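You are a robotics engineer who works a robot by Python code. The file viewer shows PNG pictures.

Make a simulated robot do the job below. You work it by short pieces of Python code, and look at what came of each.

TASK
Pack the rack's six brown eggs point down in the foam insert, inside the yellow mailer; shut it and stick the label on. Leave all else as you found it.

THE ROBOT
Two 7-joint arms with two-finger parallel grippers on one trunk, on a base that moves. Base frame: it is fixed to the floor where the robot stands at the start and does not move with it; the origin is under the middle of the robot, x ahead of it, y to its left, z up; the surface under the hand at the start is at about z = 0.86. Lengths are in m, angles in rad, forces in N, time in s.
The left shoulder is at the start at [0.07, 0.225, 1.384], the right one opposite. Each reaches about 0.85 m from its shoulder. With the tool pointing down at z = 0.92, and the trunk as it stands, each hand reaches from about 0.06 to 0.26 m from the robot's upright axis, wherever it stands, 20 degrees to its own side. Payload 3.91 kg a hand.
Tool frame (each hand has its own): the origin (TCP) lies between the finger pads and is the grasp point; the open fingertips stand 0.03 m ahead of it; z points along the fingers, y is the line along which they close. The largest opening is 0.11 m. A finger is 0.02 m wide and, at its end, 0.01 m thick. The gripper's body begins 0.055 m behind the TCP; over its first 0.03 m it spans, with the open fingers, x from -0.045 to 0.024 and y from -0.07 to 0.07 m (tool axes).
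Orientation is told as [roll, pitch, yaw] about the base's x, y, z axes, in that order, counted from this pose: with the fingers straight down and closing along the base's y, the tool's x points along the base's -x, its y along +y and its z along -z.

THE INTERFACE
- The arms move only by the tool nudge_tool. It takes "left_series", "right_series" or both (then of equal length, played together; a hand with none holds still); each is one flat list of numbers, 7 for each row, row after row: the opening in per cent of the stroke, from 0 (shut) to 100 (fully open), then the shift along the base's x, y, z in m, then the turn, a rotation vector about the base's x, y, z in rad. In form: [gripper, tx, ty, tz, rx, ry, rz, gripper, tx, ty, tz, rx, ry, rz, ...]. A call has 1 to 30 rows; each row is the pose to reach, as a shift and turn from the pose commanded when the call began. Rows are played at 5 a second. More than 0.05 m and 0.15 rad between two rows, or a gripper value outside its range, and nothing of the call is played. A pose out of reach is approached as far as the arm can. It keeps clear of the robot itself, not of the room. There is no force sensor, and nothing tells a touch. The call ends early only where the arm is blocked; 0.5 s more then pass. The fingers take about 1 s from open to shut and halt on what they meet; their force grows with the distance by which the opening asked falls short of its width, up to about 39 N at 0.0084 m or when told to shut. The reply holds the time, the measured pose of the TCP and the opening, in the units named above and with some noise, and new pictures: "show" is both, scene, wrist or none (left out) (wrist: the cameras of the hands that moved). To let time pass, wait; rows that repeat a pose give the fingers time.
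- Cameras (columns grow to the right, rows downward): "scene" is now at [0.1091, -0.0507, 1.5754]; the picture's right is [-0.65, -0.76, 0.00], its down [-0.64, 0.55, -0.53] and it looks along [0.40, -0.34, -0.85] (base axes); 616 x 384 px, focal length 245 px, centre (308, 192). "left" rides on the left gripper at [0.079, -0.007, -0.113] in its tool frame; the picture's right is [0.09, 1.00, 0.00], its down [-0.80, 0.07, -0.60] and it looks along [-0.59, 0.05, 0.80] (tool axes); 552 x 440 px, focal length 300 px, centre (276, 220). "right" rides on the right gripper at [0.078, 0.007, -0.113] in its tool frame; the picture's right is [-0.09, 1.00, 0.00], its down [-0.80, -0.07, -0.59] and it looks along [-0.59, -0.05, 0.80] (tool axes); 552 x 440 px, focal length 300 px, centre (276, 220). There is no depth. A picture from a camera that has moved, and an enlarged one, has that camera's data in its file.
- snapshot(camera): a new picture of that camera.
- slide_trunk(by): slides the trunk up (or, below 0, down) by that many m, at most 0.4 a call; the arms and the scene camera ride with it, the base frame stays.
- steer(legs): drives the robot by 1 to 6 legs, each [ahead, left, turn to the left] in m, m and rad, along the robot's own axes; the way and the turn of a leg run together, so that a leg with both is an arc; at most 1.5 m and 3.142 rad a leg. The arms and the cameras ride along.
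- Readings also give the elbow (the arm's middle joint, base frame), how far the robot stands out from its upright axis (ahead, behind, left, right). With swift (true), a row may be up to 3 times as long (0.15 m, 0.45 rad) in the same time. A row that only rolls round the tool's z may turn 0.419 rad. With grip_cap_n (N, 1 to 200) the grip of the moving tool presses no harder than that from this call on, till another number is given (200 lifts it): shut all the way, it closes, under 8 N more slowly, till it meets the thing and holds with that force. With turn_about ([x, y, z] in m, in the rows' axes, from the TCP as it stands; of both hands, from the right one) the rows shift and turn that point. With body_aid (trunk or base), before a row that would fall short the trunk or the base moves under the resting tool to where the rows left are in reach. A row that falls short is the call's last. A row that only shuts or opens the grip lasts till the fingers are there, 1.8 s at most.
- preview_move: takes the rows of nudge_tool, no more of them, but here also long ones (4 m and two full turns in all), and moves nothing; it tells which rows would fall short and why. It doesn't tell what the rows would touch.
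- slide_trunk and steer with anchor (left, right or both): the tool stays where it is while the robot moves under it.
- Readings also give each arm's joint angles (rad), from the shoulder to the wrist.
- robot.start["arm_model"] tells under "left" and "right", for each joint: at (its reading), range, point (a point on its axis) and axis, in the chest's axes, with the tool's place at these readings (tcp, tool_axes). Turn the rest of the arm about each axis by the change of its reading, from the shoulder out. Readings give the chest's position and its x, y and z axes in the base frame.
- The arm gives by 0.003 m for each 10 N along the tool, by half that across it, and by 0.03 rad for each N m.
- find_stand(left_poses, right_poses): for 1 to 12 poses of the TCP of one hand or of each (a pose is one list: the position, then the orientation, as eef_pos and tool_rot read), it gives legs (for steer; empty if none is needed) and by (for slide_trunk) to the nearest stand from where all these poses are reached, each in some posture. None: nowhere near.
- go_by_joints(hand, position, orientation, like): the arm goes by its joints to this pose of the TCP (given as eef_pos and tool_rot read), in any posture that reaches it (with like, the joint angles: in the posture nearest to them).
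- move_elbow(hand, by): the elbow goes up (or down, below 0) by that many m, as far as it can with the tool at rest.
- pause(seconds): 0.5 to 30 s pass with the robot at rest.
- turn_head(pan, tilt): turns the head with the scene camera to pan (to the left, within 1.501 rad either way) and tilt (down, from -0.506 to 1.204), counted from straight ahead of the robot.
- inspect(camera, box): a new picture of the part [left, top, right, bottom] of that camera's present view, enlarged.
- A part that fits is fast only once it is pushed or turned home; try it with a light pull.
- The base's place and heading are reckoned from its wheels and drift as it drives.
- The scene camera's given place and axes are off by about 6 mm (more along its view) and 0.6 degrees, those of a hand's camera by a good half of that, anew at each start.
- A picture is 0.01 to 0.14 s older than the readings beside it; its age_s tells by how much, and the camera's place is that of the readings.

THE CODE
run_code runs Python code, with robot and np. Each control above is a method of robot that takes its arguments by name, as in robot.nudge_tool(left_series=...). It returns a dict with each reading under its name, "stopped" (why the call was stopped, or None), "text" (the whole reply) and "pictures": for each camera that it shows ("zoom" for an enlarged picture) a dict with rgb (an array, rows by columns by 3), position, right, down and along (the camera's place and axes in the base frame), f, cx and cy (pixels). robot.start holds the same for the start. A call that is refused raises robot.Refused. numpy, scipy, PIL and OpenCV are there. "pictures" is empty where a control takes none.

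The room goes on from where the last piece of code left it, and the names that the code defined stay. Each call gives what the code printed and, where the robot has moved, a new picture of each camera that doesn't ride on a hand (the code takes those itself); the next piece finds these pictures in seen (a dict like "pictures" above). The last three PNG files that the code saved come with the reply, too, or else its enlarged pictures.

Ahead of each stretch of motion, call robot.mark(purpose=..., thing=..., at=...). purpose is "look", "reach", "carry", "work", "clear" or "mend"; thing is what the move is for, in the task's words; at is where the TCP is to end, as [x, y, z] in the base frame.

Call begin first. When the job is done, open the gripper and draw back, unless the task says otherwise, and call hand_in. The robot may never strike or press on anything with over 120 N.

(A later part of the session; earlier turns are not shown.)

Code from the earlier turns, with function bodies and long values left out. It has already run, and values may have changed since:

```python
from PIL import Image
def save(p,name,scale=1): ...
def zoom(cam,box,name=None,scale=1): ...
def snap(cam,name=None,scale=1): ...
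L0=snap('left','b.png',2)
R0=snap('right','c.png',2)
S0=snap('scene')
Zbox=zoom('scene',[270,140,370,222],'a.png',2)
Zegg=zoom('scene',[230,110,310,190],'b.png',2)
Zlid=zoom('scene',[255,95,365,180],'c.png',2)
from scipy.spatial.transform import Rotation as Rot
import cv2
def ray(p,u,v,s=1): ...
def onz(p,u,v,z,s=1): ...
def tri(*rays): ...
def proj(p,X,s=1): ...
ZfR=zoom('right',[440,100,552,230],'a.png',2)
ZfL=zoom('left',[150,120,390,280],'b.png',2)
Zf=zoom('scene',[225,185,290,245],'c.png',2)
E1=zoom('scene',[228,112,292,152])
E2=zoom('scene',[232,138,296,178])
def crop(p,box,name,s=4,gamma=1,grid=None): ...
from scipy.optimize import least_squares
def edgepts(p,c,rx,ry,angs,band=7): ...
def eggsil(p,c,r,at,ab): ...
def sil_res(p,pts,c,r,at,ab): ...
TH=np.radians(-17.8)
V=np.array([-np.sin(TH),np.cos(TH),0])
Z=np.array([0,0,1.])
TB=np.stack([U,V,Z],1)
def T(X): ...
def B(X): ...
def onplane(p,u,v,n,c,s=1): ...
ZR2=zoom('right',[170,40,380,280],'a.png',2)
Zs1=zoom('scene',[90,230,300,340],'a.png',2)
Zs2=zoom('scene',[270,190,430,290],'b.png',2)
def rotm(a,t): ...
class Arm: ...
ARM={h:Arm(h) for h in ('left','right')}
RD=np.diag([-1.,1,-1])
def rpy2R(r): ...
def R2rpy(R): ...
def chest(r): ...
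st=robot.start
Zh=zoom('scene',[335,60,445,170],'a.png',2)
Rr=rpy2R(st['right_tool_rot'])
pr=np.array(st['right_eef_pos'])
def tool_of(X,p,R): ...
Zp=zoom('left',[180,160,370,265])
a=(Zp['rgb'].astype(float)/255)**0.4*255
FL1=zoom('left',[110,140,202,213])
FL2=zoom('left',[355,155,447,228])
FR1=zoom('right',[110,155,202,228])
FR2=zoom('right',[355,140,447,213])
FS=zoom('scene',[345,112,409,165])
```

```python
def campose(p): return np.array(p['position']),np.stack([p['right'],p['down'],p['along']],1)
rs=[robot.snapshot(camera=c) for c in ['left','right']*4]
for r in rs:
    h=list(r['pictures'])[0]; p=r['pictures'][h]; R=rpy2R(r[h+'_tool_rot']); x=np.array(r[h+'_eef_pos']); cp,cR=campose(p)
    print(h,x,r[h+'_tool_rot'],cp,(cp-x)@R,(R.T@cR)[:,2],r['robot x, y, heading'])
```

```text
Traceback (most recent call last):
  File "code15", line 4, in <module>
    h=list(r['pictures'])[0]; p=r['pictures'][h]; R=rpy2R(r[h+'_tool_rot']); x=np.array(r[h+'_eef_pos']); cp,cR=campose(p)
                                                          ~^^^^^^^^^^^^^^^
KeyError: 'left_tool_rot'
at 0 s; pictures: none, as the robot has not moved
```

```python
print(rs[0].keys(),rs[0]['text'])
for r in rs:
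    h=list(r['pictures'])[0]; p=r['pictures'][h]; R=rpy2R(st[h+'_tool_rot']); x=np.array(st[h+'_eef_pos']); cp,cR=campose(p)
    print(h,cp,(cp-x)@R,(R.T@cR)[:,2],(R.T@cR)[:,0])
for h in ('left','right'):
    if h in st['pictures']: print(h, campose(st['pictures'][h]))
```

```text
dict_keys(['stopped', 'text', 'taken', 'pictures']) taken
left [ 0.2903 -0.081   1.1278] [ 0.0781 -0.0068 -0.1123] [-0.5922  0.0504  0.8042] [0.0887 0.996  0.0028]
right [ 0.2752 -0.4754  1.2063] [ 0.0792  0.0074 -0.1136] [-0.5931 -0.054   0.8034] [-0.0901  0.9959  0.0003]
left [ 0.2903 -0.081   1.1278] [ 0.0781 -0.0068 -0.1123] [-0.5922  0.0504  0.8042] [0.0887 0.996  0.0028]
right [ 0.2752 -0.4754  1.2063] [ 0.0792  0.0074 -0.1136] [-0.5931 -0.054   0.8034] [-0.0901  0.9959  0.0003]
left [ 0.2903 -0.081   1.1278] [ 0.0781 -0.0068 -0.1123] [-0.5922  0.0504  0.8042] [0.0887 0.996  0.0028]
right [ 0.2752 -0.4754  1.2063] [ 0.0792  0.0074 -0.1136] [-0.5931 -0.054   0.8034] [-0.0901  0.9959  0.0003]
left [ 0.2903 -0.081   1.1278] [ 0.0781 -0.0068 -0.1123] [-0.5922  0.0504  0.8042] [0.0887 0.996  0.0028]
right [ 0.2752 -0.4754  1.2063] [ 0.0792  0.0074 -0.1136] [-0.5931 -0.054   0.8034] [-0.0901  0.9959  0.0003]
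left (array([ 0.2903, -0.081 ,  1.1278]), array([[-0.0877,  0.8016,  0.5914],
       [ 0.9961,  0.0704,  0.0522],
       [ 0.0003,  0.5937, -0.8046]]))
right (array([ 0.2752, -0.4754,  1.2063]), array([[ 0.0881,  0.8014,  0.5916],
       [ 0.9961, -0.0712, -0.052 ],
       [ 0.0005,  0.5939, -0.8046]]))
at 0 s; pictures: none, as the robot has not moved
```

```python
def orth(M): u,s,v=np.linalg.svd(M); return u@v
MNT={'left':(np.array([0.0785,-0.0069,-0.1128]),orth(np.array([[0.0877,0.9961,0],[-0.8016,0.0706,-0.5937],[-0.5914,0.0521,0.8046]]).T)),
     'right':(np.array([0.0785,0.0071,-0.1132]),orth(np.array([[-0.0881,0.9961,0],[-0.8014,-0.0709,-0.5939],[-0.5916,-0.0523,0.8046]]).T))}
def toolpose(h,p):
    cp,cR=campose(p); R=orth(cR)@MNT[h][1].T; return cp-R@MNT[h][0],R
CAL={c:np.zeros(6) for c in ('scene','left','right')}
def corr(p,c,x=None):
    x=CAL[c] if x is None else x
    cp,cR=campose(p); cR=orth(cR); R=cR@Rot.from_rotvec(x[3:]).as_matrix(); q=dict(p)
    q.update(position=cp+cR@x[:3],right=R[:,0],down=R[:,1],along=R[:,2]); return q
TPr=toolpose('right',R0); TPl=toolpose('left',L0)
# tool point observations: (cam,pic,uv(2x),toolpose,(name,sx,sy),sigma px)
TO=[('left',FL1,(693,170),TPl,('tip',1,-1),3),('left',FL1,(750,572),TPl,('tip',-1,-1),3),
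    ('left',FL2,(329,194),TPl,('tip',1,1),3),('left',FL2,(208,560),TPl,('tip',-1,1),3),
    ('right',FR1,(618,185),TPr,('tip',1,-1),3),('right',FR1,(748,560),TPr,('tip',-1,-1),3),
    ('right',FR2,(247,152),TPr,('tip',1,1),3),('right',FR2,(201,556),TPr,('tip',-1,1),3),
    ('scene',FS,(750,423),TPr,('tip',1,-1),2),('scene',FS,(674,367),TPr,('tip',-1,-1),2),
    ('scene',FS,(561,357),TPr,('s1',1,1),2),('scene',FS,(646,298),TPr,('s2',1,1),2),('scene',FS,(843,160),TPr,('s2',1,-1),2),('scene',FS,(921,106),TPr,('s1',1,-1),2),
    ('left',L0,(168,545),TPl,('s1',1,-1),1.5),('left',L0,(350,556),TPl,('s2',1,-1),1.5),('left',L0,(771,581),TPl,('s2',1,1),1.5),('left',L0,(936,591),TPl,('s1',1,1),1.5),
    ('right',R0,(132,587),TPr,('s1',1,-1),1.5),('right',R0,(296,577),TPr,('s2',1,-1),1.5),('right',R0,(714,551),TPr,('s2',1,1),1.5),('right',R0,(896,541),TPr,('s1',1,1),1.5),
    ('scene',Zf,(707,521),TPl,('s1',1,-1),2),('scene',Zf,(607,593),TPl,('s2',1,-1),2)]
TP0={'tip':([0.01,0.055,0.03],[0.0007,0.0003,0.0005]),'s1':([0.0245,0.047,-0.062],[0.001,.01,.01]),'s2':([0.0245,0.025,-0.062],[0.001,.01,.01])}
WO={'bFLt':[('scene',Zbox,(429,622),3),('right',ZfR,(912,202),3),('left',L0,(16,316),3)],
    'bFLb':[('scene',Zbox,(434,729),3),('right',ZfR,(598,42),4),('left',L0,(142,244),3)],
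    'bFRt':[('scene',Zbox,(1044,402),3),('right',ZR2,(589,124),4)],
    'bFRb':[('scene',Zbox,(1002,517),4),('right',ZR2,(584,71),4)],
    'bBRt':[('scene',Zbox,(836,93),3),('right',ZR2,(476,654),4)],
    'notchL':[('scene',Zbox,(712,518),3),('right',ZfR,(214,58),4)],
    'notchR':[('scene',Zbox,(772,496),3),('right',ZR2,(1002,229),4)],
    'fFRb':[('scene',Zf,(809,680),2),('left',ZfL,(205,144),2)],
    'fBRt':[('scene',Zf,(634,192),2),('right',ZfR,(878,744),2)],
    'white':[('scene',Zs1,(985,273),2),('left',ZfL,(570,34),2)],
    'gold':[('scene',Zs1,(907,303),2),('left',ZfL,(690,87),2)]}
ONTAB=['bFLb','bFRb','fFRb']
def bundle():
    wn=list(WO); tn=list(TP0); cams=['scene','left','right']
    x0=np.r_[np.concatenate([CAL[c] for c in cams]),np.concatenate([TP0[n][0] for n in tn]),np.concatenate([tri(*[ray(corr(p,c),*uv,2) for c,p,uv,s in WO[n]])[0] for n in wn]),0.86]
    def f(x):
        C={c:x[6*i:6*i+6] for i,c in enumerate(cams)}; o=18
        TPs={n:x[o+3*i:o+3*i+3] for i,n in enumerate(tn)}; o+=3*len(tn)
        W={n:x[o+3*i:o+3*i+3] for i,n in enumerate(wn)}; res=[]
        for c,p,uv,(tp,tR),(n,sx,sy),s in TO:
            X=tp+tR@(TPs[n]*[sx,sy,1]); q=corr(p,c,C[c]); dist=np.linalg.norm(X-q['position'])
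            s2=np.hypot(s,2*p['f']*0.0004/dist) if c=='scene' else s
            res+=list((proj(q,X,2)-uv)/s2)
        for n in wn:
            for c,p,uv,s in WO[n]: res+=list((proj(corr(p,c,C[c]),W[n],2)-uv)/s)
        for n in tn: res+=list((TPs[n]-TP0[n][0])/TP0[n][1])
        for c in cams: res+=list(C[c]/(np.array([.005,.005,.008,.008,.008,.008])*(1 if c=='scene' else .55)))
        res+=[(W[n][2]-x[-1])/0.0005 for n in ONTAB]+[(x[-1]-0.86)/0.004]
        return np.array(res)
    s=least_squares(f,x0,loss='soft_l1',x_scale=0.001); x=s.x
    for i,c in enumerate(cams): CAL[c]=x[6*i:6*i+6].copy(); print(c,CAL[c])
    o=18
    for i,n in enumerate(tn): print(n,x[o+3*i:o+3*i+3])
    o+=3*len(tn)
    for i,n in enumerate(wn): print(n,T(x[o+3*i:o+3*i+3]))
    print('table',x[-1],'rms',np.sqrt((s.fun**2).mean()),'max',abs(s.fun).max(),abs(s.fun).argmax())
    print('sd',np.sqrt(np.diag(np.linalg.inv(s.jac.T@s.jac)))[[*range(18),-1]])
bundle()
```

```text
scene [-0.002  -0.0002 -0.0022  0.0057 -0.0054 -0.0022]
left [ 0.0009  0.0001  0.0011 -0.0022 -0.0041  0.0019]
right [ 0.004   0.0002  0.0013 -0.003  -0.0007  0.0016]
tip [0.0098 0.0556 0.03  ]
s1 [ 0.0233  0.0459 -0.0637]
s2 [ 0.0234  0.0252 -0.0637]
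bFLt [ 0.4527 -0.123   0.9376]
bFLb [ 0.4539 -0.1228  0.8605]
bFRt [ 0.4544 -0.3462  0.9372]
bFRb [ 0.4553 -0.3457  0.8606]
bBRt [ 0.6046 -0.3446  0.9371]
notchL [ 0.456  -0.2236  0.9364]
notchR [ 0.4556 -0.2455  0.9367]
fFRb [ 0.4238 -0.0175  0.8606]
fBRt [ 0.5511 -0.017   0.8931]
white [0.4728 0.0783 0.5158]
gold [0.4751 0.1374 0.5111]
table 0.8605725486509056 rms 0.46401334857550336 max 2.0250664514842356 7
sd [0.0018 0.002  0.0011 0.0031 0.0027 0.001  0.0002 0.0006 0.0011 0.0031 0.0013 0.0013 0.0002 0.0006 0.0011 0.0029 0.0014 0.001  0.0016]
at 0 s; pictures: none, as the robot has not moved
```

```python
ZT=0.8603
cS=lambda p:corr(p,'scene'); cL=lambda p:corr(p,'left'); cR_=lambda p:corr(p,'right')
print('table',[T(onz(cS(Zs1),50,583,ZT,2)),T(onz(cS(Zs2),1000,68,ZT,2)),T(onz(cS(Zlid),760,6,ZT,2))])
h=0.8935
print('foam bot',T(onz(cL(ZfL),205,144,ZT,2)),T(onz(cL(ZfL),1010,440,ZT,2)),T(onz(cR_(ZfR),770,652,ZT,2)))
print('foam top',T(onz(cL(ZfL),166,211,h,2)),T(onz(cL(ZfL),1048,526,h,2)),T(onz(cR_(ZfR),878,744,h,2)))
def circ(pts):
    pts=np.array(pts)[:,:2]; s=least_squares(lambda x:np.linalg.norm(pts-x[:2],axis=1)-x[2],[*pts.mean(0),0.02],x_scale=0.001); return s.x
for e in [[(52,312),(180,207),(338,340),(215,449),(290,250),(110,405)],[(421,440),(560,339),(690,445),(555,557),(660,380),(460,520)],[(757,565),(905,458),(1012,545),(862,656),(985,485),(975,615)],[(85,514),(229,620),(190,555),(190,688),(15,530)],[(312,695),(435,616),(548,700),(510,640),(350,640)]]:
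    print('hole',circ([T(onz(cL(Zp),*uv,h,2)) for uv in e]))
print('box top',[T(onz(cS(Zbox),*uv,.937,2)) for uv in [(429,622),(1044,402),(836,93),(265,280)]])
print('box inner',[T(onz(cS(Zbox),*uv,.937,2)) for uv in [(446,610),(1018,398),(822,103),(292,281)]])
print('box inner R cam',[T(onz(cR_(p),*uv,.937,2)) for p,uv in [(ZR2,(618,150)),(ZR2,(505,652)),(ZfR,(835,218)),(ZfR,(466,762)),(ZfR,(700,172)),(ZfR,(700,156)),(ZR2,(700,165)),(ZR2,(700,155))]])
print('floor',[T(onz(cR_(p),*uv,ZT+.003,2)) for p,uv in [(ZR2,(535,535)),(ZR2,(920,603)),(ZfR,(495,137)),(ZfR,(272,522))]])
print('rack',[T(onz(cS(Zegg),*uv,z,2)) for uv,z in [((525,690),ZT),((515,655),ZT+.022),((515,655),ZT+.026),((332,180),ZT+.024),((631,95),ZT+.024)]])
EG={}
for nm,p,c,angs in [('L4',E1,(208,170),range(0,200,5)),('L3',E1,(253,278),range(0,200,5)),('R3',E1,(417,230),range(0,200,5)),('R4w',E1,(367,123),range(0,200,5)),('L2w',E2,(261,148),range(45,200,5)),('L1',E2,(315,273),range(105,205,5))]:
    pts=edgepts(p,c,54,58,list(angs))+0.5; p=cS(p)
    c0=onz(p,*c,0.895)
    f=lambda x: np.r_[sil_res(p,pts,np.array([x[0],x[1],0.895]),x[2],x[3],0.028),(x[3]-0.0255)*300]
    s=least_squares(f,[c0[0],c0[1],0.022,0.026],loss='soft_l1',f_scale=0.3,x_scale=0.001,diff_step=1e-4)
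    EG[nm]=T([s.x[0],s.x[1],0.895]); print(nm,EG[nm],s.x[2:])
```

```text
table [array([0.3857, 0.4731, 0.8603]), array([ 0.3917, -0.4615,  0.8603]), array([ 0.9899, -0.4602,  0.8603])]
foam bot [ 0.4241 -0.0176  0.8603] [0.4219 0.1691 0.8603] [ 0.5514 -0.0171  0.8603]
foam top [ 0.4238 -0.0174  0.8935] [0.422  0.1689 0.8935] [ 0.5509 -0.0175  0.8935]
hole [0.4559 0.0154 0.0219]
hole [0.4556 0.0761 0.0219]
hole [0.4549 0.1369 0.0219]
hole [0.5191 0.0154 0.0223]
hole [0.5174 0.0769 0.0217]
box top [array([ 0.4549, -0.1237,  0.937 ]), array([ 0.4538, -0.3466,  0.937 ]), array([ 0.6046, -0.3447,  0.937 ]), array([ 0.6041, -0.1208,  0.937 ])]
box inner [array([ 0.4569, -0.1303,  0.937 ]), array([ 0.4586, -0.3393,  0.937 ]), array([ 0.6022, -0.3377,  0.937 ]), array([ 0.6   , -0.1293,  0.937 ])]
box inner R cam [array([ 0.4586, -0.3383,  0.937 ]), array([ 0.6023, -0.3362,  0.937 ]), array([ 0.4568, -0.1313,  0.937 ]), array([ 0.5485, -0.1285,  0.937 ]), array([ 0.4553, -0.1531,  0.937 ]), array([ 0.4534, -0.1545,  0.937 ]), array([ 0.4576, -0.3192,  0.937 ]), array([ 0.4556, -0.3199,  0.937 ])]
floor [array([ 0.6026, -0.3279,  0.8633]), array([ 0.5997, -0.1816,  0.8633]), array([ 0.4708, -0.1326,  0.8633]), array([ 0.5453, -0.1316,  0.8633])]
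rack [array([ 0.6418, -0.0437,  0.8603]), array([ 0.642 , -0.0438,  0.8823]), array([ 0.639 , -0.0436,  0.8863]), array([ 0.9041, -0.0424,  0.8843]), array([ 0.905 , -0.1735,  0.8843])]
L4 [ 0.8717 -0.0737  0.895 ] [0.0213 0.0255]
L3 [ 0.8054 -0.0742  0.895 ] [0.0212 0.0258]
R3 [ 0.8054 -0.142   0.895 ] [0.0212 0.0263]
R4w [ 0.872  -0.1418  0.895 ] [0.0213 0.0257]
L2w [ 0.74   -0.0746  0.895 ] [0.0212 0.0246]
L1 [ 0.6729 -0.0745  0.895 ] [0.021 0.026]
at 0 s; pictures: none, as the robot has not moved
```

```python
def Rt(yaw,tilt,roll=0,side=0):
    d=np.radians
    return TB@rotm(Z,d(yaw))@rotm([1,0,0],d(side))@rotm([0,1,0],-d(tilt))@RD@rotm(Z,d(roll))
def pose6(pT,R): return [*map(float,B(pT)),*map(float,R2rpy(R))]
def stand_after(legs,xyh=(0,0,0)):
    x,y,h=xyh
    for a,l,t in legs:
        if abs(t)<1e-6: dx,dy=a,l
        else:
            dx=(a*np.sin(t)-l*(1-np.cos(t)))/t; dy=(a*(1-np.cos(t))+l*np.sin(t))/t
        x+=dx*np.cos(h)-dy*np.sin(h); y+=dx*np.sin(h)+dy*np.cos(h); h+=t
    return T([x,y,0])[:2],np.degrees(h-TH)
for tilt in (25,35,45):
    ps=[pose6([0.86,-0.074,0.918],Rt(0,tilt)),pose6([0.794,-0.142,0.918],Rt(0,tilt)),pose6([0.445,0.137,0.92],Rt(0,tilt)),pose6([0.445,0.015,0.92],Rt(0,tilt))]
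    r=robot.find_stand(left_poses=ps); print(tilt,r['text'],{k:v for k,v in r.items() if k not in('text','pictures')})
    if r.get('legs') is not None: print(stand_after(r['legs']))
```

```text
25 legs: [[0.075, -0.15, 0.0], [0.0, 0.0, -1.047]]
by: 0.0 {'stopped': None, 'legs': [[0.075, -0.15, 0.0], [0.0, 0.0, -1.047]], 'by': 0.0}
(array([ 0.1173, -0.1199]), np.float64(-42.18868115019719))
35 legs: [[0.075, -0.15, 0.0], [0.0, 0.0, -1.047]]
by: 0.0 {'stopped': None, 'legs': [[0.075, -0.15, 0.0], [0.0, 0.0, -1.047]], 'by': 0.0}
(array([ 0.1173, -0.1199]), np.float64(-42.18868115019719))
45 legs: [[0.075, -0.15, 0.0], [0.0, 0.0, -1.047]]
by: 0.0 {'stopped': None, 'legs': [[0.075, -0.15, 0.0], [0.0, 0.0, -1.047]], 'by': 0.0}
(array([ 0.1173, -0.1199]), np.float64(-42.18868115019719))
at 0 s; pictures: scene
```

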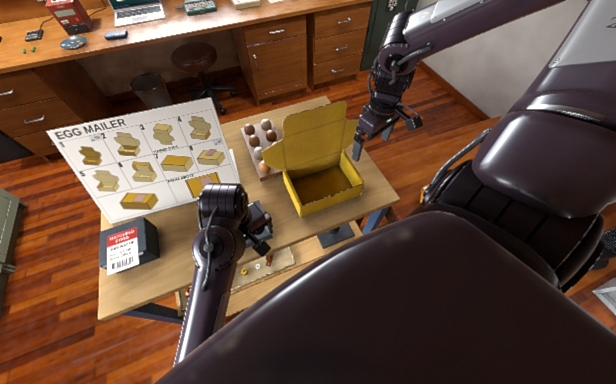

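```python
r=robot.preview_move(left_series=[60,0.05,0.05,0.0,0,-0.4,0, 60,0.2,-0.05,0.0,0,-0.5,0]); print(r['text']); print({k:v for k,v in r.items() if k not in('text','pictures')})
r=robot.preview_move(left_series=[60,0.0,0.0,-0.05,0,0,0, 60,0.05,0.0,-0.1,0,0,0, 60,0.5,-0.2,-0.1,0,0,0]); print(r['text'])
r=robot.preview_move(right_series=[60,0.0,0.0,-0.05,0,0,-0.3, 60,0.03,0.0,-0.15,0,0,-0.3]); print(r['text'])
r=robot.preview_move(right_series=[60,-0.1,0.0,0,0,0,0, 60,-0.35,0.4,0,0,0,0]); print(r['text'])
```

```text
every row is in reach
{'stopped': None, 'every row is in reach': ''}
left hand would fall short: row 2, 3 (row 2: the arm would meet the robot's body; short by 0.036 m and 0.0 rad; no clear posture reaches the last pose from here; it does with the base 0.318 m ahead and -0.318 to the left; with body_aid the robot looks for a place from which the rows are in reach)
every row is in reach
right hand would fall short: row 2 (row 2: joint 4 at its end (1 is at the shoulder); short by 0.372 m and 0.0 rad; no clear posture reaches the last pose from here; it does with the base 0.141 m ahead and 0.141 to the left and the trunk moved by -0.3; with body_aid the robot looks for a place from which the rows are in reach)
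at 0 s; pictures: scene
```

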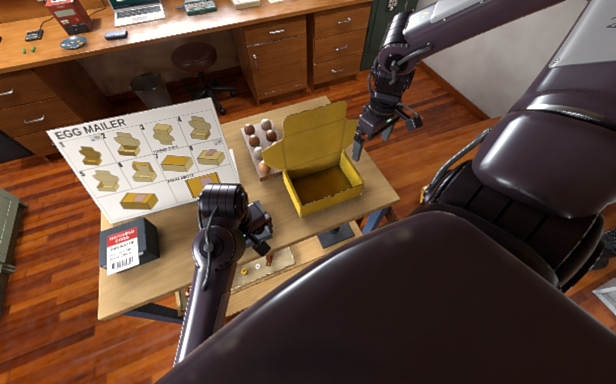

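```python
def chest_at(u,v,hd,z): return B([u,v,z]),rotm(Z,TH+np.radians(hd))
def swivel(h,P,ch):
    S,E,W=P[1],P[3],P[4]; a=(W-S)/np.linalg.norm(W-S); e=(E-S)-a*((E-S)@a)
    d=-Z+a*(a@Z); d/=np.linalg.norm(d); o=np.cross(a,d)*(1 if h=='left' else -1)
    return np.degrees(np.arctan2(e@o,e@d))
def bodyclear(P,ch):
    cp,cR=ch; pts=np.vstack([np.linspace(P[2],P[3],5)[2:],np.linspace(P[3],P[4],6),P[5:]]); q=(pts-cp)@cR
    dx=np.maximum(abs(q[:,0]-0.01)-0.10,0); dy=np.maximum(abs(q[:,1])-0.09,0)
    return (np.hypot(dx,dy)-0.075).min()
rng=np.random.default_rng(0)
def sols(h,pT,R,ch,n=30):
    a=ARM[h]; out=[]
    for k in range(n):
        q0=rng.uniform(a.rng[:,0]*.7,a.rng[:,1]*.7); q,e=a.ik(B(pT),R,ch,q0,it=50)
        if e<5e-4:
            P=a.fk(q,ch)[2]; m=np.minimum(q-a.rng[:,0],a.rng[:,1]-q).min(); bc=bodyclear(P,ch)
            if bc>0: out.append((swivel(h,P,ch),m,bc,q,T(P[3])))
    return sorted(out,key=lambda t:t[0])
print(bodyclear(ARM['left'].fk(st['left_joint angles'],chest(st))[2],chest(st)), swivel('left',ARM['left'].fk(st['left_joint angles'],chest(st))[2],0),swivel('right',ARM['right'].fk(st['right_joint angles'],chest(st))[2],0))
import time
t0=time.time()
for stand in [(0.11,-0.22,0,1.30),(0.11,-0.22,-20,1.33)]:
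    ch=chest_at(*stand); print(stand)
    for nm,pT,R in [('L4',[0.86,-0.074,0.918],Rt(0,30)),('R3',[0.794,-0.142,0.918],Rt(-10,30)),('R1',[0.662,-0.142,0.918],Rt(-20,30)),('fFL',[0.445,0.137,0.92],Rt(0,30)),('fFR',[0.445,0.015,0.92],Rt(0,30)),('foam',[0.4865,0.076,0.905],Rt(-90,0)),('foam in',[0.49,-0.33,0.908],Rt(-90,0)),('boxF',[0.445,-0.33,0.925],Rt(0,30))]:
        s=sols('left',pT,R,ch)
        print(nm,[(int(a),round(float(m),2)) for a,m,bc,q,E in s][::2])
print(time.time()-t0)
```

```text
-0.00225872519329752 2.634683624355275 139.31190245940246
(0.11, -0.22, 0, 1.3)
L4 [(-37, 0.06), (-29, 0.09), (-24, 0.11), (-10, 0.2), (0, 0.28), (9, 0.37), (29, 0.5), (31, 0.5), (48, 0.5), (52, 0.47), (77, 0.4)]
R3 [(-19, 0.03), (-19, 0.04), (-15, 0.08), (-3, 0.22), (3, 0.3), (4, 0.32), (31, 0.55), (50, 0.64), (58, 0.61), (61, 0.6), (79, 0.61)]
R1 [(-7, 0.26), (-1, 0.35), (0, 0.38), (15, 0.56), (21, 0.6), (29, 0.51), (39, 0.46), (44, 0.45), (73, 0.53)]
fFL [(-109, 0.07), (21, 0.03), (21, 0.03), (25, 0.07), (37, 0.21), (75, 0.22), (89, 0.1), (128, 0.19)]
fFR [(-10, 0.1), (6, 0.1), (38, 0.1), (46, 0.1), (52, 0.11), (100, 0.1), (101, 0.1)]
foam [(6, 0.11), (84, 0.03), (84, 0.03), (84, 0.03), (84, 0.03), (85, 0.04), (87, 0.07), (96, 0.19), (101, 0.26), (137, 0.1), (149, 0.03)]
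foam in [(24, 0.03), (82, 0.03), (84, 0.05), (93, 0.14)]
boxF [(11, 0.15), (24, 0.26), (35, 0.29), (38, 0.29), (41, 0.29), (63, 0.08), (106, 0.05)]
(0.11, -0.22, -20, 1.33)
L4 [(-124, 0.2), (-48, 0.14), (-6, 0.44), (0, 0.53), (5, 0.58), (10, 0.64), (19, 0.75), (31, 0.88), (42, 0.76), (48, 0.72), (64, 0.66), (79, 0.66), (101, 0.73)]
R3 [(-34, 0.04), (-33, 0.05), (-31, 0.08), (-28, 0.11), (-15, 0.24), (-2, 0.4), (1, 0.46), (14, 0.62), (22, 0.73), (29, 0.81), (50, 0.64), (57, 0.63)]
R1 [(-9, 0.26), (-6, 0.31), (0, 0.39), (15, 0.6), (22, 0.63), (47, 0.59), (57, 0.6), (76, 0.64), (109, 0.52)]
fFL [(-167, 0.24), (-157, 0.25), (-75, 0.03), (53, 0.25), (71, 0.13), (122, 0.08), (161, 0.22), (173, 0.23)]
fFR [(-178, 0.03), (75, 0.05), (77, 0.03), (153, 0.04), (158, 0.07), (163, 0.08), (164, 0.08), (167, 0.08), (174, 0.08)]
foam [(-147, 0.03), (-101, 0.12), (-87, 0.03), (1, 0.15), (17, 0.19), (35, 0.06), (80, 0.04), (90, 0.18), (103, 0.03), (117, 0.39), (119, 0.39), (129, 0.03)]
foam in [(-6, 0.18), (0, 0.19), (1, 0.19), (3, 0.19), (10, 0.17), (80, 0.04), (80, 0.05), (80, 0.05), (81, 0.06), (86, 0.12)]
boxF [(23, 0.21), (38, 0.27), (42, 0.28), (57, 0.23), (65, 0.17), (75, 0.03)]
17.273951292037964
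at 0 s; pictures: none, as the robot has not moved
```

```python
tests={'eggs+box':dict(left_poses=[pose6([0.86,-0.074,0.918],Rt(0,25)),pose6([0.662,-0.142,0.918],Rt(-35,25)),pose6([0.49,-0.28,0.92],Rt(0,25)),pose6([0.55,-0.40,0.92],Rt(0,25))]),
 'far vertical':dict(left_poses=[pose6([0.87,-0.074,0.918],Rt(0,0))]),
 'far tilt':dict(left_poses=[pose6([0.86,-0.074,0.918],Rt(0,30))]),
 'far right':dict(right_poses=[pose6([0.86,-0.074,0.918],Rt(0,30))]),
 'both':dict(left_poses=[pose6([0.80,-0.074,0.918],Rt(0,30))],right_poses=[pose6([0.80,-0.40,0.918],Rt(0,30))]),
 'both2':dict(left_poses=[pose6([0.86,-0.074,0.918],Rt(0,30))],right_poses=[pose6([0.86,-0.45,0.918],Rt(0,30))])}
for k,a in tests.items():
    r=robot.find_stand(**a); print(k,r.get('legs'),r.get('by'), stand_after(r['legs']) if r.get('legs') is not None else r['text'])
```

```text
eggs+box [[0.075, -0.15, 0.0], [0.0, 0.0, -1.047]] -0.1 (array([ 0.1173, -0.1199]), np.float64(-42.18868115019719))
far vertical [[0.075, -0.15, 0.0], [0.0, 0.0, -1.571]] -0.2 (array([ 0.1173, -0.1199]), np.float64(-72.21166961505233))
far tilt [[0.075, -0.075, 0.0], [0.0, 0.0, -1.047]] -0.1 (array([ 0.0943, -0.0485]), np.float64(-42.18868115019719))
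far right [[0.15, 0.075, 0.0]] -0.2 (array([0.1199, 0.1173]), np.float64(17.8))
both [[0.075, -0.15, 0.0], [0.0, 0.0, -0.262]] -0.3 (array([ 0.1173, -0.1199]), np.float64(2.7885057675724303))
both2 [[0.075, -0.15, 0.0], [0.0, 0.0, -0.262]] -0.3 (array([ 0.1173, -0.1199]), np.float64(2.7885057675724303))
at 0 s; pictures: scene
```

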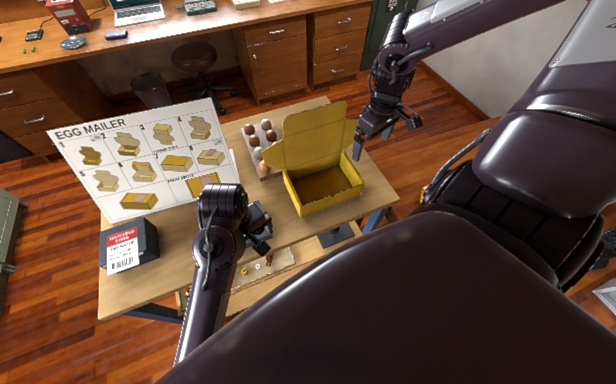

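```python
print('wall base',[T(onz(cS(Zh),*uv,0,2)) for uv in [(800,50),(1232,400)]])
def boxpts(lo,hi,d=0.008):
    g=[np.linspace(a,b,max(2,int(np.ceil((b-a)/d))+1)) for a,b in zip(lo,hi)]
    P=np.stack(np.meshgrid(*g,indexing='ij'),-1).reshape(-1,3)
    m=np.zeros(len(P),bool)
    for k in range(3): m|=np.isclose(P[:,k],lo[k])|np.isclose(P[:,k],hi[k])
    return P[m]
def sdbox(P,lo,hi):
    c=(np.array(lo)+hi)/2;e=(np.array(hi)-lo)/2;q=abs(P-c)-e
    return np.linalg.norm(np.maximum(q,0),axis=1)+np.minimum(q.max(1),0)
def sdcyl(P,c,a,r,hl):
    d=P-c;t=d@a;q=np.stack([np.linalg.norm(d-t[:,None]*a,axis=1)-r,abs(t)-hl],1)
    return np.linalg.norm(np.maximum(q,0),axis=1)+np.minimum(q.max(1),0)
def handparts(w):
    h=w/2
    return {'tip+':([-.01,h,0.004],[.01,h+.01,.03]),'tip-':([-.01,-h-.01,0.004],[.01,-h,.03]),
      'fin+':([-.011,h,-.055],[.011,h+.017,.004]),'fin-':([-.011,-h-.017,-.055],[.011,-h,.004]),
      'rail':([-.024,-.057,-.105],[.024,.057,-.055]),'motor':([-.046,-.03,-.125],[-.02,.03,-.065]),
      'cam':([.062,-.024,-.142],[.105,.024,-.097]),'brk':([.02,-.012,-.135],[.07,.012,-.115])}
def clear(env,p,R,w,P=None,A=None):
    out={}
    for en,X in env.items():
        Q=(X-p)@R
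        for n,(lo,hi) in handparts(w).items(): out[(en,n)]=sdbox(Q,lo,hi).min()
        out[(en,'flange')]=sdcyl(Q,np.array([0,0,-.13]),Z,.038,.028).min()
        if P is not None:
            out[(en,'j6')]=sdcyl(X,P[5],A[5],.042,.045).min(); out[(en,'j5')]=sdcyl(X,P[4],A[4],.042,.05).min()
            for nm,i,j,rr in (('fore',3,4,.045),('upper',1,3,.055)):
                a=P[j]-P[i];L=np.linalg.norm(a); out[(en,nm)]=sdcyl(X,(P[i]+P[j])/2,a/L,rr,L/2+(0.04 if nm=='upper' else 0)).min()
        else: out[(en,'j6')]=(np.linalg.norm(Q-[0,0,-.19],axis=1)-.055).min()
    return out
def worst(c,n=3): return [(k[0]+'/'+k[1],round(float(v),4)) for k,v in sorted(c.items(),key=lambda t:t[1])[:n]]
def polypts(poly,d=0.005):
    from matplotlib.path import Path
def fillpoly(poly,d=0.005):
    poly=np.array(poly); lo=poly.min(0); hi=poly.max(0)
    G=np.stack(np.meshgrid(np.arange(lo[0],hi[0],d),np.arange(lo[1],hi[1],d)),-1).reshape(-1,2)
    c=(poly*1000).astype(np.float32); m=np.array([cv2.pointPolygonTest(c,(float(g[0]*1000),float(g[1]*1000)),False)>=0 for g in G])
    E=np.vstack([np.linspace(poly[i],poly[(i+1)%len(poly)],max(2,int(np.linalg.norm(poly[i]-poly[(i+1)%len(poly)])/d*1.5))) for i in range(len(poly))])
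    return np.vstack([G[m],E])
# mailer frame: origin bottom centre, x toward hinge, y left
BD,BW,BH=0.0752,0.1115,0.0767; LW=0.101; LL=0.1425; TL=0.068
DUST=[(0,0.001),(0.012,0.001),(0.025,0.006),(0.038,0.017),(0.054,0.036),(0.066,0.057),(0.067,0.111),(0,0.135)]
_lid=fillpoly([(-LW,0),(LW,0),(LW,LL),(-LW,LL)],.008);_dust=fillpoly(DUST);_tuck=fillpoly([(-.096,0),(.096,0),(.096,.052),(.08,TL),(-.08,TL),(-.096,.052)],.007)
_walls=np.vstack([boxpts([-BD,-BW,0],[-BD+.003,BW,BH],.006),boxpts([BD-.003,-BW,0],[BD,BW,BH],.006),boxpts([-BD,BW-.009,0],[BD,BW,BH],.005),boxpts([-BD,-BW,0],[BD,-BW+.009,BH],.005)])
HX,HZ=BD-0.0015,BH-0.0015
def lidframe(a):
    a=np.radians(a); e=np.array([-np.sin(a),0,np.cos(a)]); n=np.array([-np.cos(a),0,-np.sin(a)]); return np.array([HX,0,HZ]),e,n
def mailer(c,yaw,lid=0,dl=0,dr=0,tk=0):
    o,e,n=lidframe(lid); Y=np.array([0,1.,0]); d=np.radians
    E={'walls':_walls,'lid':o+_lid[:,:1]*Y+_lid[:,1:]*e,
       'dustL':o+LW*Y+_dust[:,:1]*(Y*np.cos(d(dl))+n*np.sin(d(dl)))+_dust[:,1:]*e,
       'dustR':o-LW*Y+_dust[:,:1]*(-Y*np.cos(d(dr))+n*np.sin(d(dr)))+_dust[:,1:]*e,
       'tuck':o+LL*e+_tuck[:,:1]*Y+_tuck[:,1:]*(e*np.cos(d(tk))+n*np.sin(d(tk)))}
    Rm=rotm(Z,d(yaw)); return {k:B(X@Rm.T+[c[0],c[1],ZT]) for k,X in E.items()}
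def eggpts(cT):
    th=np.linspace(0,2*np.pi,24)[:,None]; ph=np.linspace(-.3,np.pi/2,9)[None]
    return B(np.stack([.0212*np.cos(ph)*np.cos(th),.0212*np.cos(ph)*np.sin(th),.026*np.sin(ph)+0*th],-1).reshape(-1,3)+cT)
RACK={c+str(i+1):np.array([0.673+0.0662*i,v,0.895]) for i in range(4) for c,v in (('L',-0.0743),('R',-0.142))}
print('card', T(onplane(cS(S0),212,97,V,0.02)),T(onplane(cS(S0),47,130,V,0.44)))
CARD=B(np.array([[0.665+t*0.14,v,ZT+t*0.27] for t in np.linspace(0,1,30) for v in np.linspace(0.02,0.445,40)]))
DISP=B(boxpts([0.44,0.305,ZT],[0.6,0.43,0.95],.01))
def M2T(c,yaw,x): return rotm(Z,np.radians(yaw))@np.array(x)+[c[0],c[1],ZT]
def draw(p,env,name,s=2):
    a=cv2.resize(p['rgb'],None,fx=s,fy=s,interpolation=cv2.INTER_CUBIC)
    for X in env.values():
        for q in proj(p,X,s):
            if 0<=q[0]<a.shape[1] and 0<=q[1]<a.shape[0]: cv2.circle(a,(int(q[0]),int(q[1])),1,(0,80,255),-1)
    Image.fromarray(a).save(name)
m=mailer((0.5293,-0.2338),-0.4); m.pop('walls'); draw(cS(Zlid),m,'a.png')
```

```text
wall base [array([ 2.0985, -2.1406,  0.    ]), array([ 1.1901, -2.183 ,  0.    ])]
card [1.0129 0.02   0.9753] [0.8289 0.44   1.1208]
at 0 s; pictures: a.png
```

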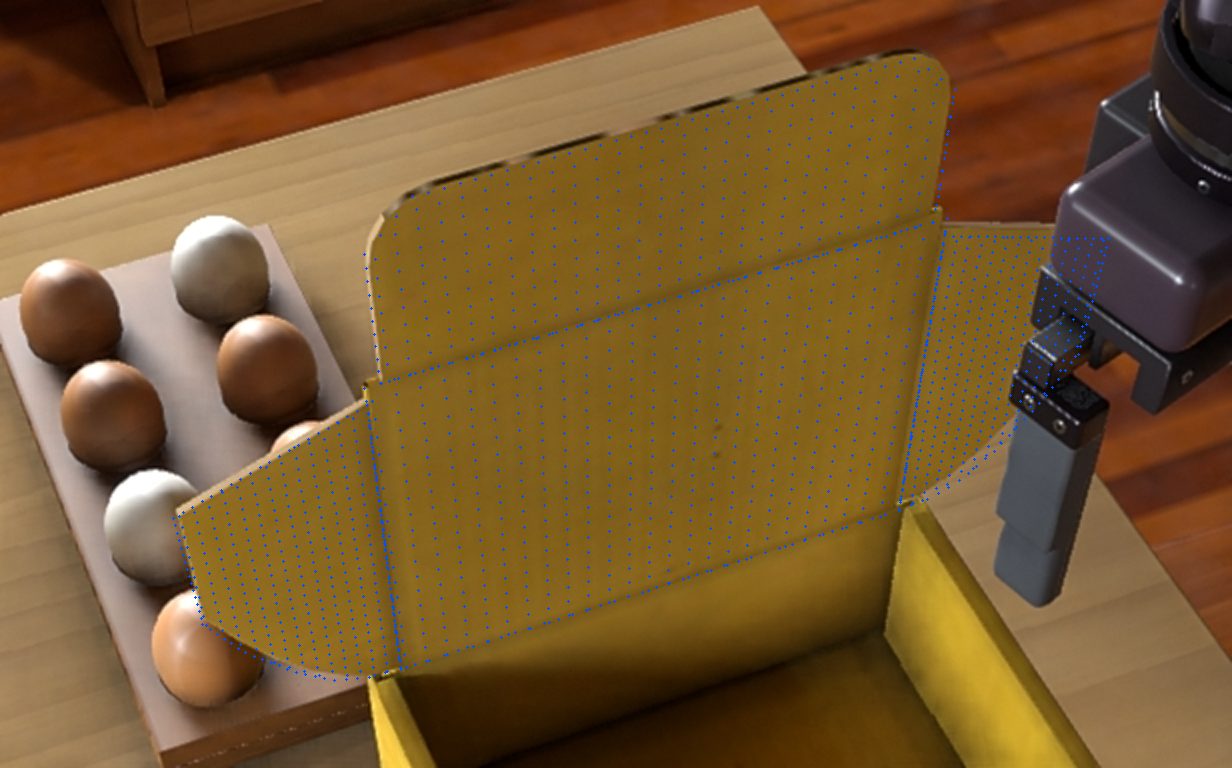

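```python
def ik_sw(h,p,R,ch,sw,q0=None):
    a=ARM[h]
    if q0 is None: q0=np.array([0.3,0.5,-0.8,1.6,0,-1.2,0.3]) if h=='left' else np.array([0.3,0.5,0.8,1.6,0,1.2,-0.3])
    def f(q):
        x,Rq,P,A=a.fk(q,ch); return np.r_[x-p,0.3*Rot.from_matrix(R@Rq.T).as_rotvec(),0.0005*((swivel(h,P,ch)-sw+180)%360-180)]
    q=np.array(q0,float)
    for k in range(30):
        e=f(q); 
        if np.linalg.norm(e)<1e-5: break
        J=np.stack([(f(q+1e-5*np.eye(7)[i])-e)/1e-5 for i in range(7)],1); dq=-np.linalg.solve(J.T@J+1e-6*np.eye(7),J.T@e); q+=dq*min(1,0.4/abs(dq).max())
    m=np.minimum(q-a.rng[:,0],a.rng[:,1]-q); return q,np.linalg.norm(f(q)),m
GC=np.array([0.004,0,0.025])
def eggtcp(cT,R): return B(cT)-R@GC
def report(h,nm,p,R,ch,env,w=0.05,sws=(0,20,40,60)):
    s=nm.ljust(7)
    for sw in sws:
        q,e,m=ik_sw(h,p,R,ch,sw); x,_,P,A=ARM[h].fk(q,ch)
        s+=f'|{sw}: '+('unreach      ' if e>1e-3 else f'j{m.argmin()+1} {m.min():.2f} b{bodyclear(P,ch):.3f}')
        if sw==sws[len(sws)//2]: c=worst(clear(env,p,R,w,P,A),2)
    print(s,c)
def study(c,byaw,stand,tilt,yaws):
    ch=chest_at(*stand); env=mailer(c,byaw); env['card']=CARD; print('---',c,byaw,stand,tilt)
    for k in ('L4','R3','R1','L1'):
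        R=Rt(yaws[k],tilt); report('left',k,eggtcp(RACK[k],R),R,ch,env,0.06)
    for nm,x,y in (('FL',-.028,.0607),('BL',.034,.0607),('FR',-.028,-.0607),('BR',.034,-.0607)):
        R=Rt(byaw,tilt); e=M2T(c,byaw,[x,y,0.036+0.008]); report('left',nm,eggtcp(e,R),R,ch,env,0.046)
        if nm[0]=='F': report('left',nm+'up',eggtcp(e+[0,0,.08],R),R,ch,env,0.046)
    R=Rt(byaw-90,0); e=M2T(c,byaw,[0.003,0,0.048]); report('left','foam',B(e),R,ch,env,0.035,(-10,0,10,20)); report('left','foamup',B(e+[0,0,.085]),R,ch,env,0.035,(-10,0,10,20))
study((0.525,-0.335),0,(0.105,-0.30,0,1.36),30,dict(L4=0,R3=-15,R1=-35,L1=-20))
study((0.52,-0.33),-15,(0.105,-0.23,-15,1.38),25,dict(L4=-5,R3=-15,R1=-35,L1=-20))
study((0.52,-0.32),-25,(0.105,-0.20,-25,1.40),25,dict(L4=-10,R3=-20,R1=-30,L1=-20))
```

```text
--- (0.525, -0.335) 0 (0.105, -0.3, 0, 1.36) 30
L4     |0: j4 0.30 b0.108|20: j4 0.21 b0.121|40: unreach      |60: unreach       [('card/j6', 0.0267), ('card/j5', 0.0465)]
R3     |0: j2 0.37 b0.074|20: j2 0.55 b0.108|40: j2 0.68 b0.134|60: j5 0.74 b0.151 [('dustL/cam', 0.059), ('dustL/j6', 0.0781)]
R1     |0: j2 0.43 b0.069|20: j5 0.50 b0.113|40: j5 0.51 b0.152|60: j5 0.60 b0.183 [('dustL/rail', 0.0065), ('dustL/fin-', 0.0268)]
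L1     |0: j2 0.43 b0.070|20: j5 0.62 b0.117|40: j5 0.59 b0.158|60: j5 0.65 b0.191 [('card/fin+', 0.0472), ('card/tip+', 0.0537)]
FL     |0: j5 0.19 b-0.031|20: j5 0.26 b0.002|40: j4 0.57 b0.041|60: j5 0.24 b0.103 [('walls/fin+', 0.0018), ('walls/tip+', 0.0088)]
FLup   |0: j5 -0.51 b-0.027|20: j6 0.35 b0.071|40: j4 0.37 b0.060|60: j5 -0.48 b0.103 [('walls/tip+', 0.0409), ('walls/tip-', 0.0576)]
BL     |0: j2 0.40 b-0.011|20: j2 0.63 b0.040|40: j6 0.65 b0.106|60: j5 0.44 b0.151 [('walls/fin+', 0.0018), ('walls/tip+', 0.0088)]
FR     |0: j5 0.07 b-0.060|20: j5 0.10 b-0.006|40: j6 0.50 b0.065|60: j5 0.06 b0.088 [('walls/fin-', 0.0018), ('walls/tip-', 0.0088)]
FRup   |0: j5 -0.40 b-0.057|20: j6 0.26 b0.049|40: j6 0.30 b0.061|60: j5 -0.41 b0.084 [('walls/tip-', 0.0409), ('walls/tip+', 0.0576)]
BR     |0: j2 0.14 b-0.030|20: j2 0.32 b0.017|40: j2 0.50 b0.086|60: j5 0.32 b0.096 [('walls/fin-', 0.0018), ('walls/tip-', 0.0088)]
foam   |-10: j2 0.16 b-0.003|0: j5 -0.46 b0.028|10: j5 -0.36 b0.043|20: j5 -0.29 b0.058 [('tuck/j5', -0.0275), ('lid/j5', -0.0179)]
foamup |-10: j5 -2.30 b-0.012|0: j5 -1.68 b0.016|10: j5 -1.05 b0.040|20: j5 -0.79 b0.058 [('tuck/j5', 0.0057), ('tuck/fore', 0.0121)]
--- (0.52, -0.33) -15 (0.105, -0.23, -15, 1.38) 25
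L4     |0: j2 0.52 b0.108|20: j4 0.67 b0.135|40: j4 0.59 b0.155|60: j4 0.53 b0.166 [('card/j5', 0.0084), ('card/j6', 0.029)]
R3     |0: j2 0.44 b0.078|20: j2 0.66 b0.118|40: j5 0.73 b0.150|60: j5 0.66 b0.172 [('card/j5', 0.0632), ('dustL/cam', 0.0642)]
R1     |0: j2 0.41 b0.067|20: j5 0.55 b0.116|40: j5 0.51 b0.159|60: j5 0.57 b0.193 [('dustL/rail', 0.0087), ('dustL/fin-', 0.0258)]
L1     |0: j2 0.39 b0.064|20: j5 0.66 b0.115|40: j5 0.57 b0.162|60: j5 0.60 b0.199 [('card/fin+', 0.0474), ('card/rail', 0.0532)]
FL     |0: j5 0.45 b-0.009|20: j4 0.58 b0.035|40: j4 0.56 b0.099|60: j5 0.42 b0.126 [('walls/fin+', 0.0018), ('walls/tip+', 0.0088)]
FLup   |0: j5 -0.04 b0.045|20: j4 0.38 b0.078|40: j5 -0.60 b0.127|60: j5 -0.26 b0.127 [('walls/tip+', 0.0412), ('walls/tip-', 0.0574)]
BL     |0: j2 0.43 b0.011|20: j2 0.68 b0.071|40: j6 0.74 b0.141|60: j5 0.46 b0.163 [('walls/fin+', 0.0018), ('walls/tip+', 0.0088)]
FR     |0: j5 0.17 b-0.034|20: j5 0.43 b0.006|40: j5 0.45 b0.101|60: j5 0.17 b0.112 [('walls/fin-', 0.0018), ('walls/tip-', 0.0088)]
FRup   |0: j5 -0.02 b0.012|20: j6 0.33 b0.054|40: j5 -0.62 b0.079|60: j5 -0.30 b0.109 [('walls/tip-', 0.0412), ('walls/tip+', 0.0574)]
BR     |0: j2 0.23 b-0.022|20: j2 0.46 b0.040|40: j2 0.57 b0.098|60: j5 0.34 b0.114 [('walls/fin-', 0.0018), ('walls/tip-', 0.0088)]
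foam   |-10: j5 -0.22 b0.020|0: j5 -0.32 b0.039|10: j5 -0.28 b0.055|20: j5 -0.23 b0.071 [('tuck/j5', -0.0175), ('lid/j5', -0.0169)]
foamup |-10: j5 -2.30 b-0.004|0: j5 -1.68 b0.025|10: j5 -1.05 b0.050|20: j5 -0.78 b0.070 [('tuck/j5', 0.0047), ('tuck/fore', 0.012)]
--- (0.52, -0.32) -25 (0.105, -0.2, -25, 1.4) 25
L4     |0: j2 0.59 b0.112|20: j2 0.78 b0.142|40: j4 0.78 b0.168|60: j5 0.73 b0.186 [('card/j5', 0.0017), ('card/j6', 0.0229)]
R3     |0: j2 0.49 b0.084|20: j2 0.71 b0.125|40: j5 0.75 b0.160|60: j5 0.69 b0.186 [('card/j5', 0.0552), ('dustL/j6', 0.058)]
R1     |0: j2 0.37 b0.060|20: j2 0.63 b0.109|40: j5 0.68 b0.157|60: j5 0.69 b0.196 [('dustL/rail', 0.0254), ('dustL/motor', 0.029)]
L1     |0: j2 0.34 b0.052|20: j2 0.59 b0.103|40: j5 0.70 b0.153|60: j5 0.71 b0.196 [('card/fin+', 0.0474), ('card/rail', 0.0532)]
FL     |0: j4 0.56 b0.024|20: j4 0.54 b0.060|40: j4 0.54 b0.103|60: j4 0.56 b0.130 [('walls/fin+', 0.0018), ('walls/tip+', 0.0088)]
FLup   |0: j5 -0.16 b0.010|20: j4 0.36 b0.046|40: j5 -0.14 b0.130|60: j5 0.01 b0.130 [('walls/tip+', 0.0412), ('walls/tip-', 0.0574)]
BL     |0: j2 0.47 b0.034|20: j4 0.70 b0.089|40: j4 0.72 b0.145|60: j5 0.70 b0.179 [('walls/fin+', 0.0018), ('walls/tip+', 0.0088)]
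FR     |0: j5 0.40 b-0.024|20: j2 0.66 b0.017|40: j6 0.65 b0.086|60: j5 0.42 b0.127 [('walls/fin-', 0.0018), ('walls/tip-', 0.0088)]
FRup   |0: j5 -0.36 b-0.028|20: j6 0.41 b0.073|40: j5 -0.49 b0.105|60: j5 -0.21 b0.127 [('walls/tip-', 0.0412), ('walls/tip+', 0.0574)]
BR     |0: j2 0.35 b-0.002|20: j2 0.58 b0.051|40: j2 0.72 b0.120|60: j5 0.51 b0.137 [('walls/fin-', 0.0018), ('walls/tip-', 0.0088)]
foam   |-10: unreach      |0: j5 -0.10 b0.050|10: j5 -0.18 b0.067|20: j5 -0.16 b0.084 [('lid/j5', -0.0032), ('tuck/j5', -0.0029)]
foamup |-10: j5 -2.29 b0.007|0: j5 -1.68 b0.036|10: j5 -1.06 b0.062|20: j5 -0.78 b0.083 [('tuck/j5', 0.0038), ('tuck/fore', 0.0122)]
at 0 s; pictures: none, as the robot has not moved
```

```python
CARD=B(np.array([[0.665+t*0.16,v,ZT+t*0.26] for t in np.linspace(0,1,30) for v in np.linspace(0.02,0.445,40)]))
def ik_j5(h,p,R,ch,j5,q0=None):
    a=ARM[h]
    if q0 is None: q0=np.array([0.3,0.3,-0.6,1.6,0,-1.3,0.3]) if h=='left' else np.array([0.3,0.3,0.6,1.6,0,1.3,-0.3])
    q=np.array(q0,float); q[4]=j5; free=np.array([1,1,1,1,0,1,1.])
    for k in range(50):
        x,Rq,P,A=a.fk(q,ch); e=np.r_[p-x,0.3*Rot.from_matrix(R@Rq.T).as_rotvec()]
        if np.linalg.norm(e)<1e-5: break
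        J=np.vstack([np.cross(A,x-P).T,0.3*A.T])*free; dq=J.T@np.linalg.solve(J@J.T+1e-5*np.eye(6),e); q+=dq*min(1,0.3/abs(dq).max())
    m=np.minimum(q-a.rng[:,0],a.rng[:,1]-q); return q,np.linalg.norm(e),m
def report(h,nm,p,R,ch,env,w=0.05,js=(-0.7,0,0.7)):
    s=nm.ljust(7)
    for j in (-0.7,0,0.7):
        q,e,m=ik_j5(h,p,R,ch,j); x,_,P,A=ARM[h].fk(q,ch)
        c=clear(env,p,R,w,P,A); ca={k:v for k,v in c.items() if k[1] in('j5','j6','fore','upper')}
        s+=f'|{j}: '+('unreach'.ljust(40) if e>1e-3 else f'sw{swivel(h,P,ch):.0f} j{m.argmin()+1} {m.min():.2f} b{bodyclear(P,ch):.3f} {worst(ca,1)[0][0]} {worst(ca,1)[0][1]:.3f}'.ljust(40))
    print(s,worst(c,1))
study((0.52,-0.32),-20,(0.105,-0.22,-20,1.385),25,dict(L4=8,R3=-10,R1=-30,L1=-15))
study((0.52,-0.32),-25,(0.105,-0.20,-28,1.385),25,dict(L4=8,R3=-10,R1=-30,L1=-15))
def rowsto(p0,R0_,wps):
    return [float(x) for g,p,R in wps for x in [g,*(p-p0),*Rot.from_matrix(R@R0_.T).as_rotvec()]]
pl,Rl=TPl; pr,Rr=TPr
Rf=Rt(-89.5,0)
print(robot.preview_move(left_series=rowsto(pl,Rl,[(35,B([0.4865,0.0762,0.945]),Rf),(35,B([0.4865,0.0762,0.906]),Rf),(35,B([0.4865,0.0762,0.96]),Rf)]))['text'])
print(robot.preview_move(right_series=rowsto(pr,Rr,[(35,B([0.51,-0.3415,0.99]),Rt(0,0)),(35,B([0.51,-0.3415,0.945]),Rt(0,0)),(35,B([0.465,-0.415,0.945]),Rt(-20,0))]))['text'])
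```

```text
--- (0.52, -0.32) -20 (0.105, -0.22, -20, 1.385) 25
L4     |-0.7: sw55 j4 0.69 b0.172 card/j5 0.031       |0: sw10 j2 0.62 b0.118 card/j6 0.055       |0.7: sw-36 j2 0.31 b0.088 card/j6 0.049       [('card/j6', 0.049)]
R3     |-0.7: sw40 j5 0.77 b0.155 dustL/j6 0.053      |0: sw1 j2 0.47 b0.081 dustL/j5 0.035       |0.7: sw-37 j2 0.09 b0.032 dustL/j5 0.023      [('dustL/j5', 0.0227)]
R1     |-0.7: sw11 j2 0.54 b0.091 dustL/j6 0.066      |0: sw-19 j2 0.16 b-0.003 dustL/j6 0.050    |0.7: sw-45 j2 -0.14 b-0.051 dustL/j6 0.053    [('dustL/rail', 0.0102)]
L1     |-0.7: sw23 j2 0.67 b0.117 dustL/j6 0.104      |0: sw-12 j2 0.22 b0.016 dustL/j6 0.095     |0.7: sw-45 j2 -0.13 b-0.045 dustL/j5 0.080    [('card/fin+', 0.0501)]
FL     |-0.7: sw54 j4 0.54 b0.125 walls/j6 0.123      |0: sw34 j4 0.51 b0.083 walls/j6 0.123      |0.7: sw5 j4 0.54 b0.023 walls/j6 0.127        [('walls/fin+', 0.0018)]
FLup   |-0.7: sw20 j4 0.34 b0.090 tuck/j6 0.131       |0: sw25 j4 0.31 b0.074 tuck/j6 0.133       |0.7: sw28 j4 0.34 b0.054 tuck/j6 0.143        [('walls/tip+', 0.0412)]
BL     |-0.7: sw44 j4 0.71 b0.156 tuck/j6 0.069       |0: sw23 j4 0.67 b0.091 tuck/j6 0.067       |0.7: sw-3 j2 0.44 b0.017 tuck/j6 0.077        [('walls/fin+', 0.0018)]
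FR     |-0.7: sw40 j6 0.61 b0.097 tuck/j5 0.116       |0: sw34 j6 0.59 b0.063 walls/j5 0.121      |0.7: sw26 j6 0.61 b0.025 walls/j5 0.122       [('walls/fin-', 0.0018)]
FRup   |-0.7: sw19 j6 0.36 b0.061 tuck/j5 0.130       |0: sw28 j6 0.38 b0.058 tuck/j6 0.131       |0.7: sw37 j6 0.36 b0.052 tuck/j6 0.134        [('walls/tip-', 0.0412)]
BR     |-0.7: sw39 j2 0.67 b0.113 tuck/j5 0.065       |0: sw29 j2 0.63 b0.078 tuck/j6 0.066       |0.7: sw15 j2 0.49 b0.029 tuck/j6 0.076        [('walls/fin-', 0.0018)]
foam   |-0.7: sw-5 j2 0.31 b0.030 tuck/j6 0.010       |0: sw0 j6 0.35 b0.029 tuck/j6 0.013        |0.7: sw5 j6 0.34 b0.030 tuck/j6 0.026         [('lid/rail', 0.0137)]
foamup |-0.7: sw-16 j6 0.07 b-0.015 tuck/j6 0.019     |0: sw0 j6 0.12 b0.030 tuck/j6 0.024        |0.7: sw16 j6 0.07 b0.067 tuck/j6 0.036        [('tuck/rail', 0.0137)]
--- (0.52, -0.32) -25 (0.105, -0.2, -28, 1.385) 25
L4     |-0.7: sw50 j5 0.77 b0.183 card/j5 0.024       |0: sw11 j2 0.67 b0.122 card/j6 0.054       |0.7: sw-30 j2 0.36 b0.085 card/j6 0.048       [('card/j6', 0.0482)]
R3     |-0.7: sw38 j5 0.77 b0.160 dustL/j6 0.048      |0: sw2 j2 0.50 b0.084 dustL/j6 0.045       |0.7: sw-34 j2 0.14 b0.034 dustL/j5 0.025      [('dustL/j5', 0.0245)]
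R1     |-0.7: sw12 j2 0.51 b0.088 dustL/j6 0.082      |0: sw-20 j2 0.12 b-0.012 dustL/j6 0.064    |0.7: sw-48 j2 -0.17 b-0.051 dustL/j6 0.066    [('dustL/rail', 0.0254)]
L1     |-0.7: sw26 j2 0.65 b0.114 dustL/j6 0.121      |0: sw-14 j2 0.16 b0.002 dustL/j6 0.109     |0.7: sw-49 j2 -0.17 b-0.041 dustL/j5 0.092    [('card/fin+', 0.0501)]
FL     |-0.7: sw61 j4 0.49 b0.127 walls/j6 0.123      |0: sw34 j4 0.46 b0.092 walls/j6 0.123      |0.7: sw-4 j4 0.49 b0.019 walls/j6 0.125       [('walls/fin+', 0.0018)]
FLup   |-0.7: sw20 j4 0.28 b0.100 tuck/j6 0.131       |0: sw24 j4 0.26 b0.081 tuck/j6 0.134       |0.7: sw25 j4 0.28 b0.059 tuck/j6 0.146        [('walls/tip+', 0.0412)]
BL     |-0.7: sw46 j4 0.66 b0.167 tuck/j6 0.068       |0: sw21 j4 0.62 b0.096 tuck/j6 0.068       |0.7: sw-8 j2 0.37 b0.014 tuck/j6 0.073        [('walls/fin+', 0.0018)]
FR     |-0.7: sw42 j6 0.62 b0.106 tuck/j5 0.117       |0: sw36 j6 0.60 b0.072 walls/j5 0.122      |0.7: sw26 j6 0.62 b0.033 walls/j5 0.122       [('walls/fin-', 0.0018)]
FRup   |-0.7: sw20 j6 0.37 b0.070 tuck/j6 0.131       |0: sw29 j6 0.39 b0.066 tuck/j6 0.131       |0.7: sw38 j6 0.37 b0.055 tuck/j6 0.134        [('walls/tip-', 0.0412)]
BR     |-0.7: sw40 j6 0.69 b0.127 tuck/j5 0.066       |0: sw29 j6 0.64 b0.088 tuck/j6 0.066       |0.7: sw15 j2 0.55 b0.037 tuck/j6 0.076        [('walls/fin-', 0.0018)]
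foam   |-0.7: sw-5 j2 0.33 b0.035 tuck/j6 0.010       |0: sw0 j6 0.34 b0.038 tuck/j6 0.014        |0.7: sw5 j6 0.33 b0.042 tuck/j6 0.025         [('lid/rail', 0.0137)]
foamup |-0.7: sw-17 j6 0.06 b-0.011 tuck/j6 0.019     |0: sw0 j6 0.11 b0.038 tuck/j6 0.025        |0.7: sw17 j6 0.06 b0.079 tuck/j6 0.037        [('tuck/rail', 0.0137)]
left hand would fall short: row 1, 2, 3 (row 1: the arm would meet the robot's body; short by 0.123 m and 1.676 rad; another posture of the arm reaches the last pose; with body_aid the robot looks for a place from which the rows are in reach)
every row is in reach
at 0 s; pictures: scene
```

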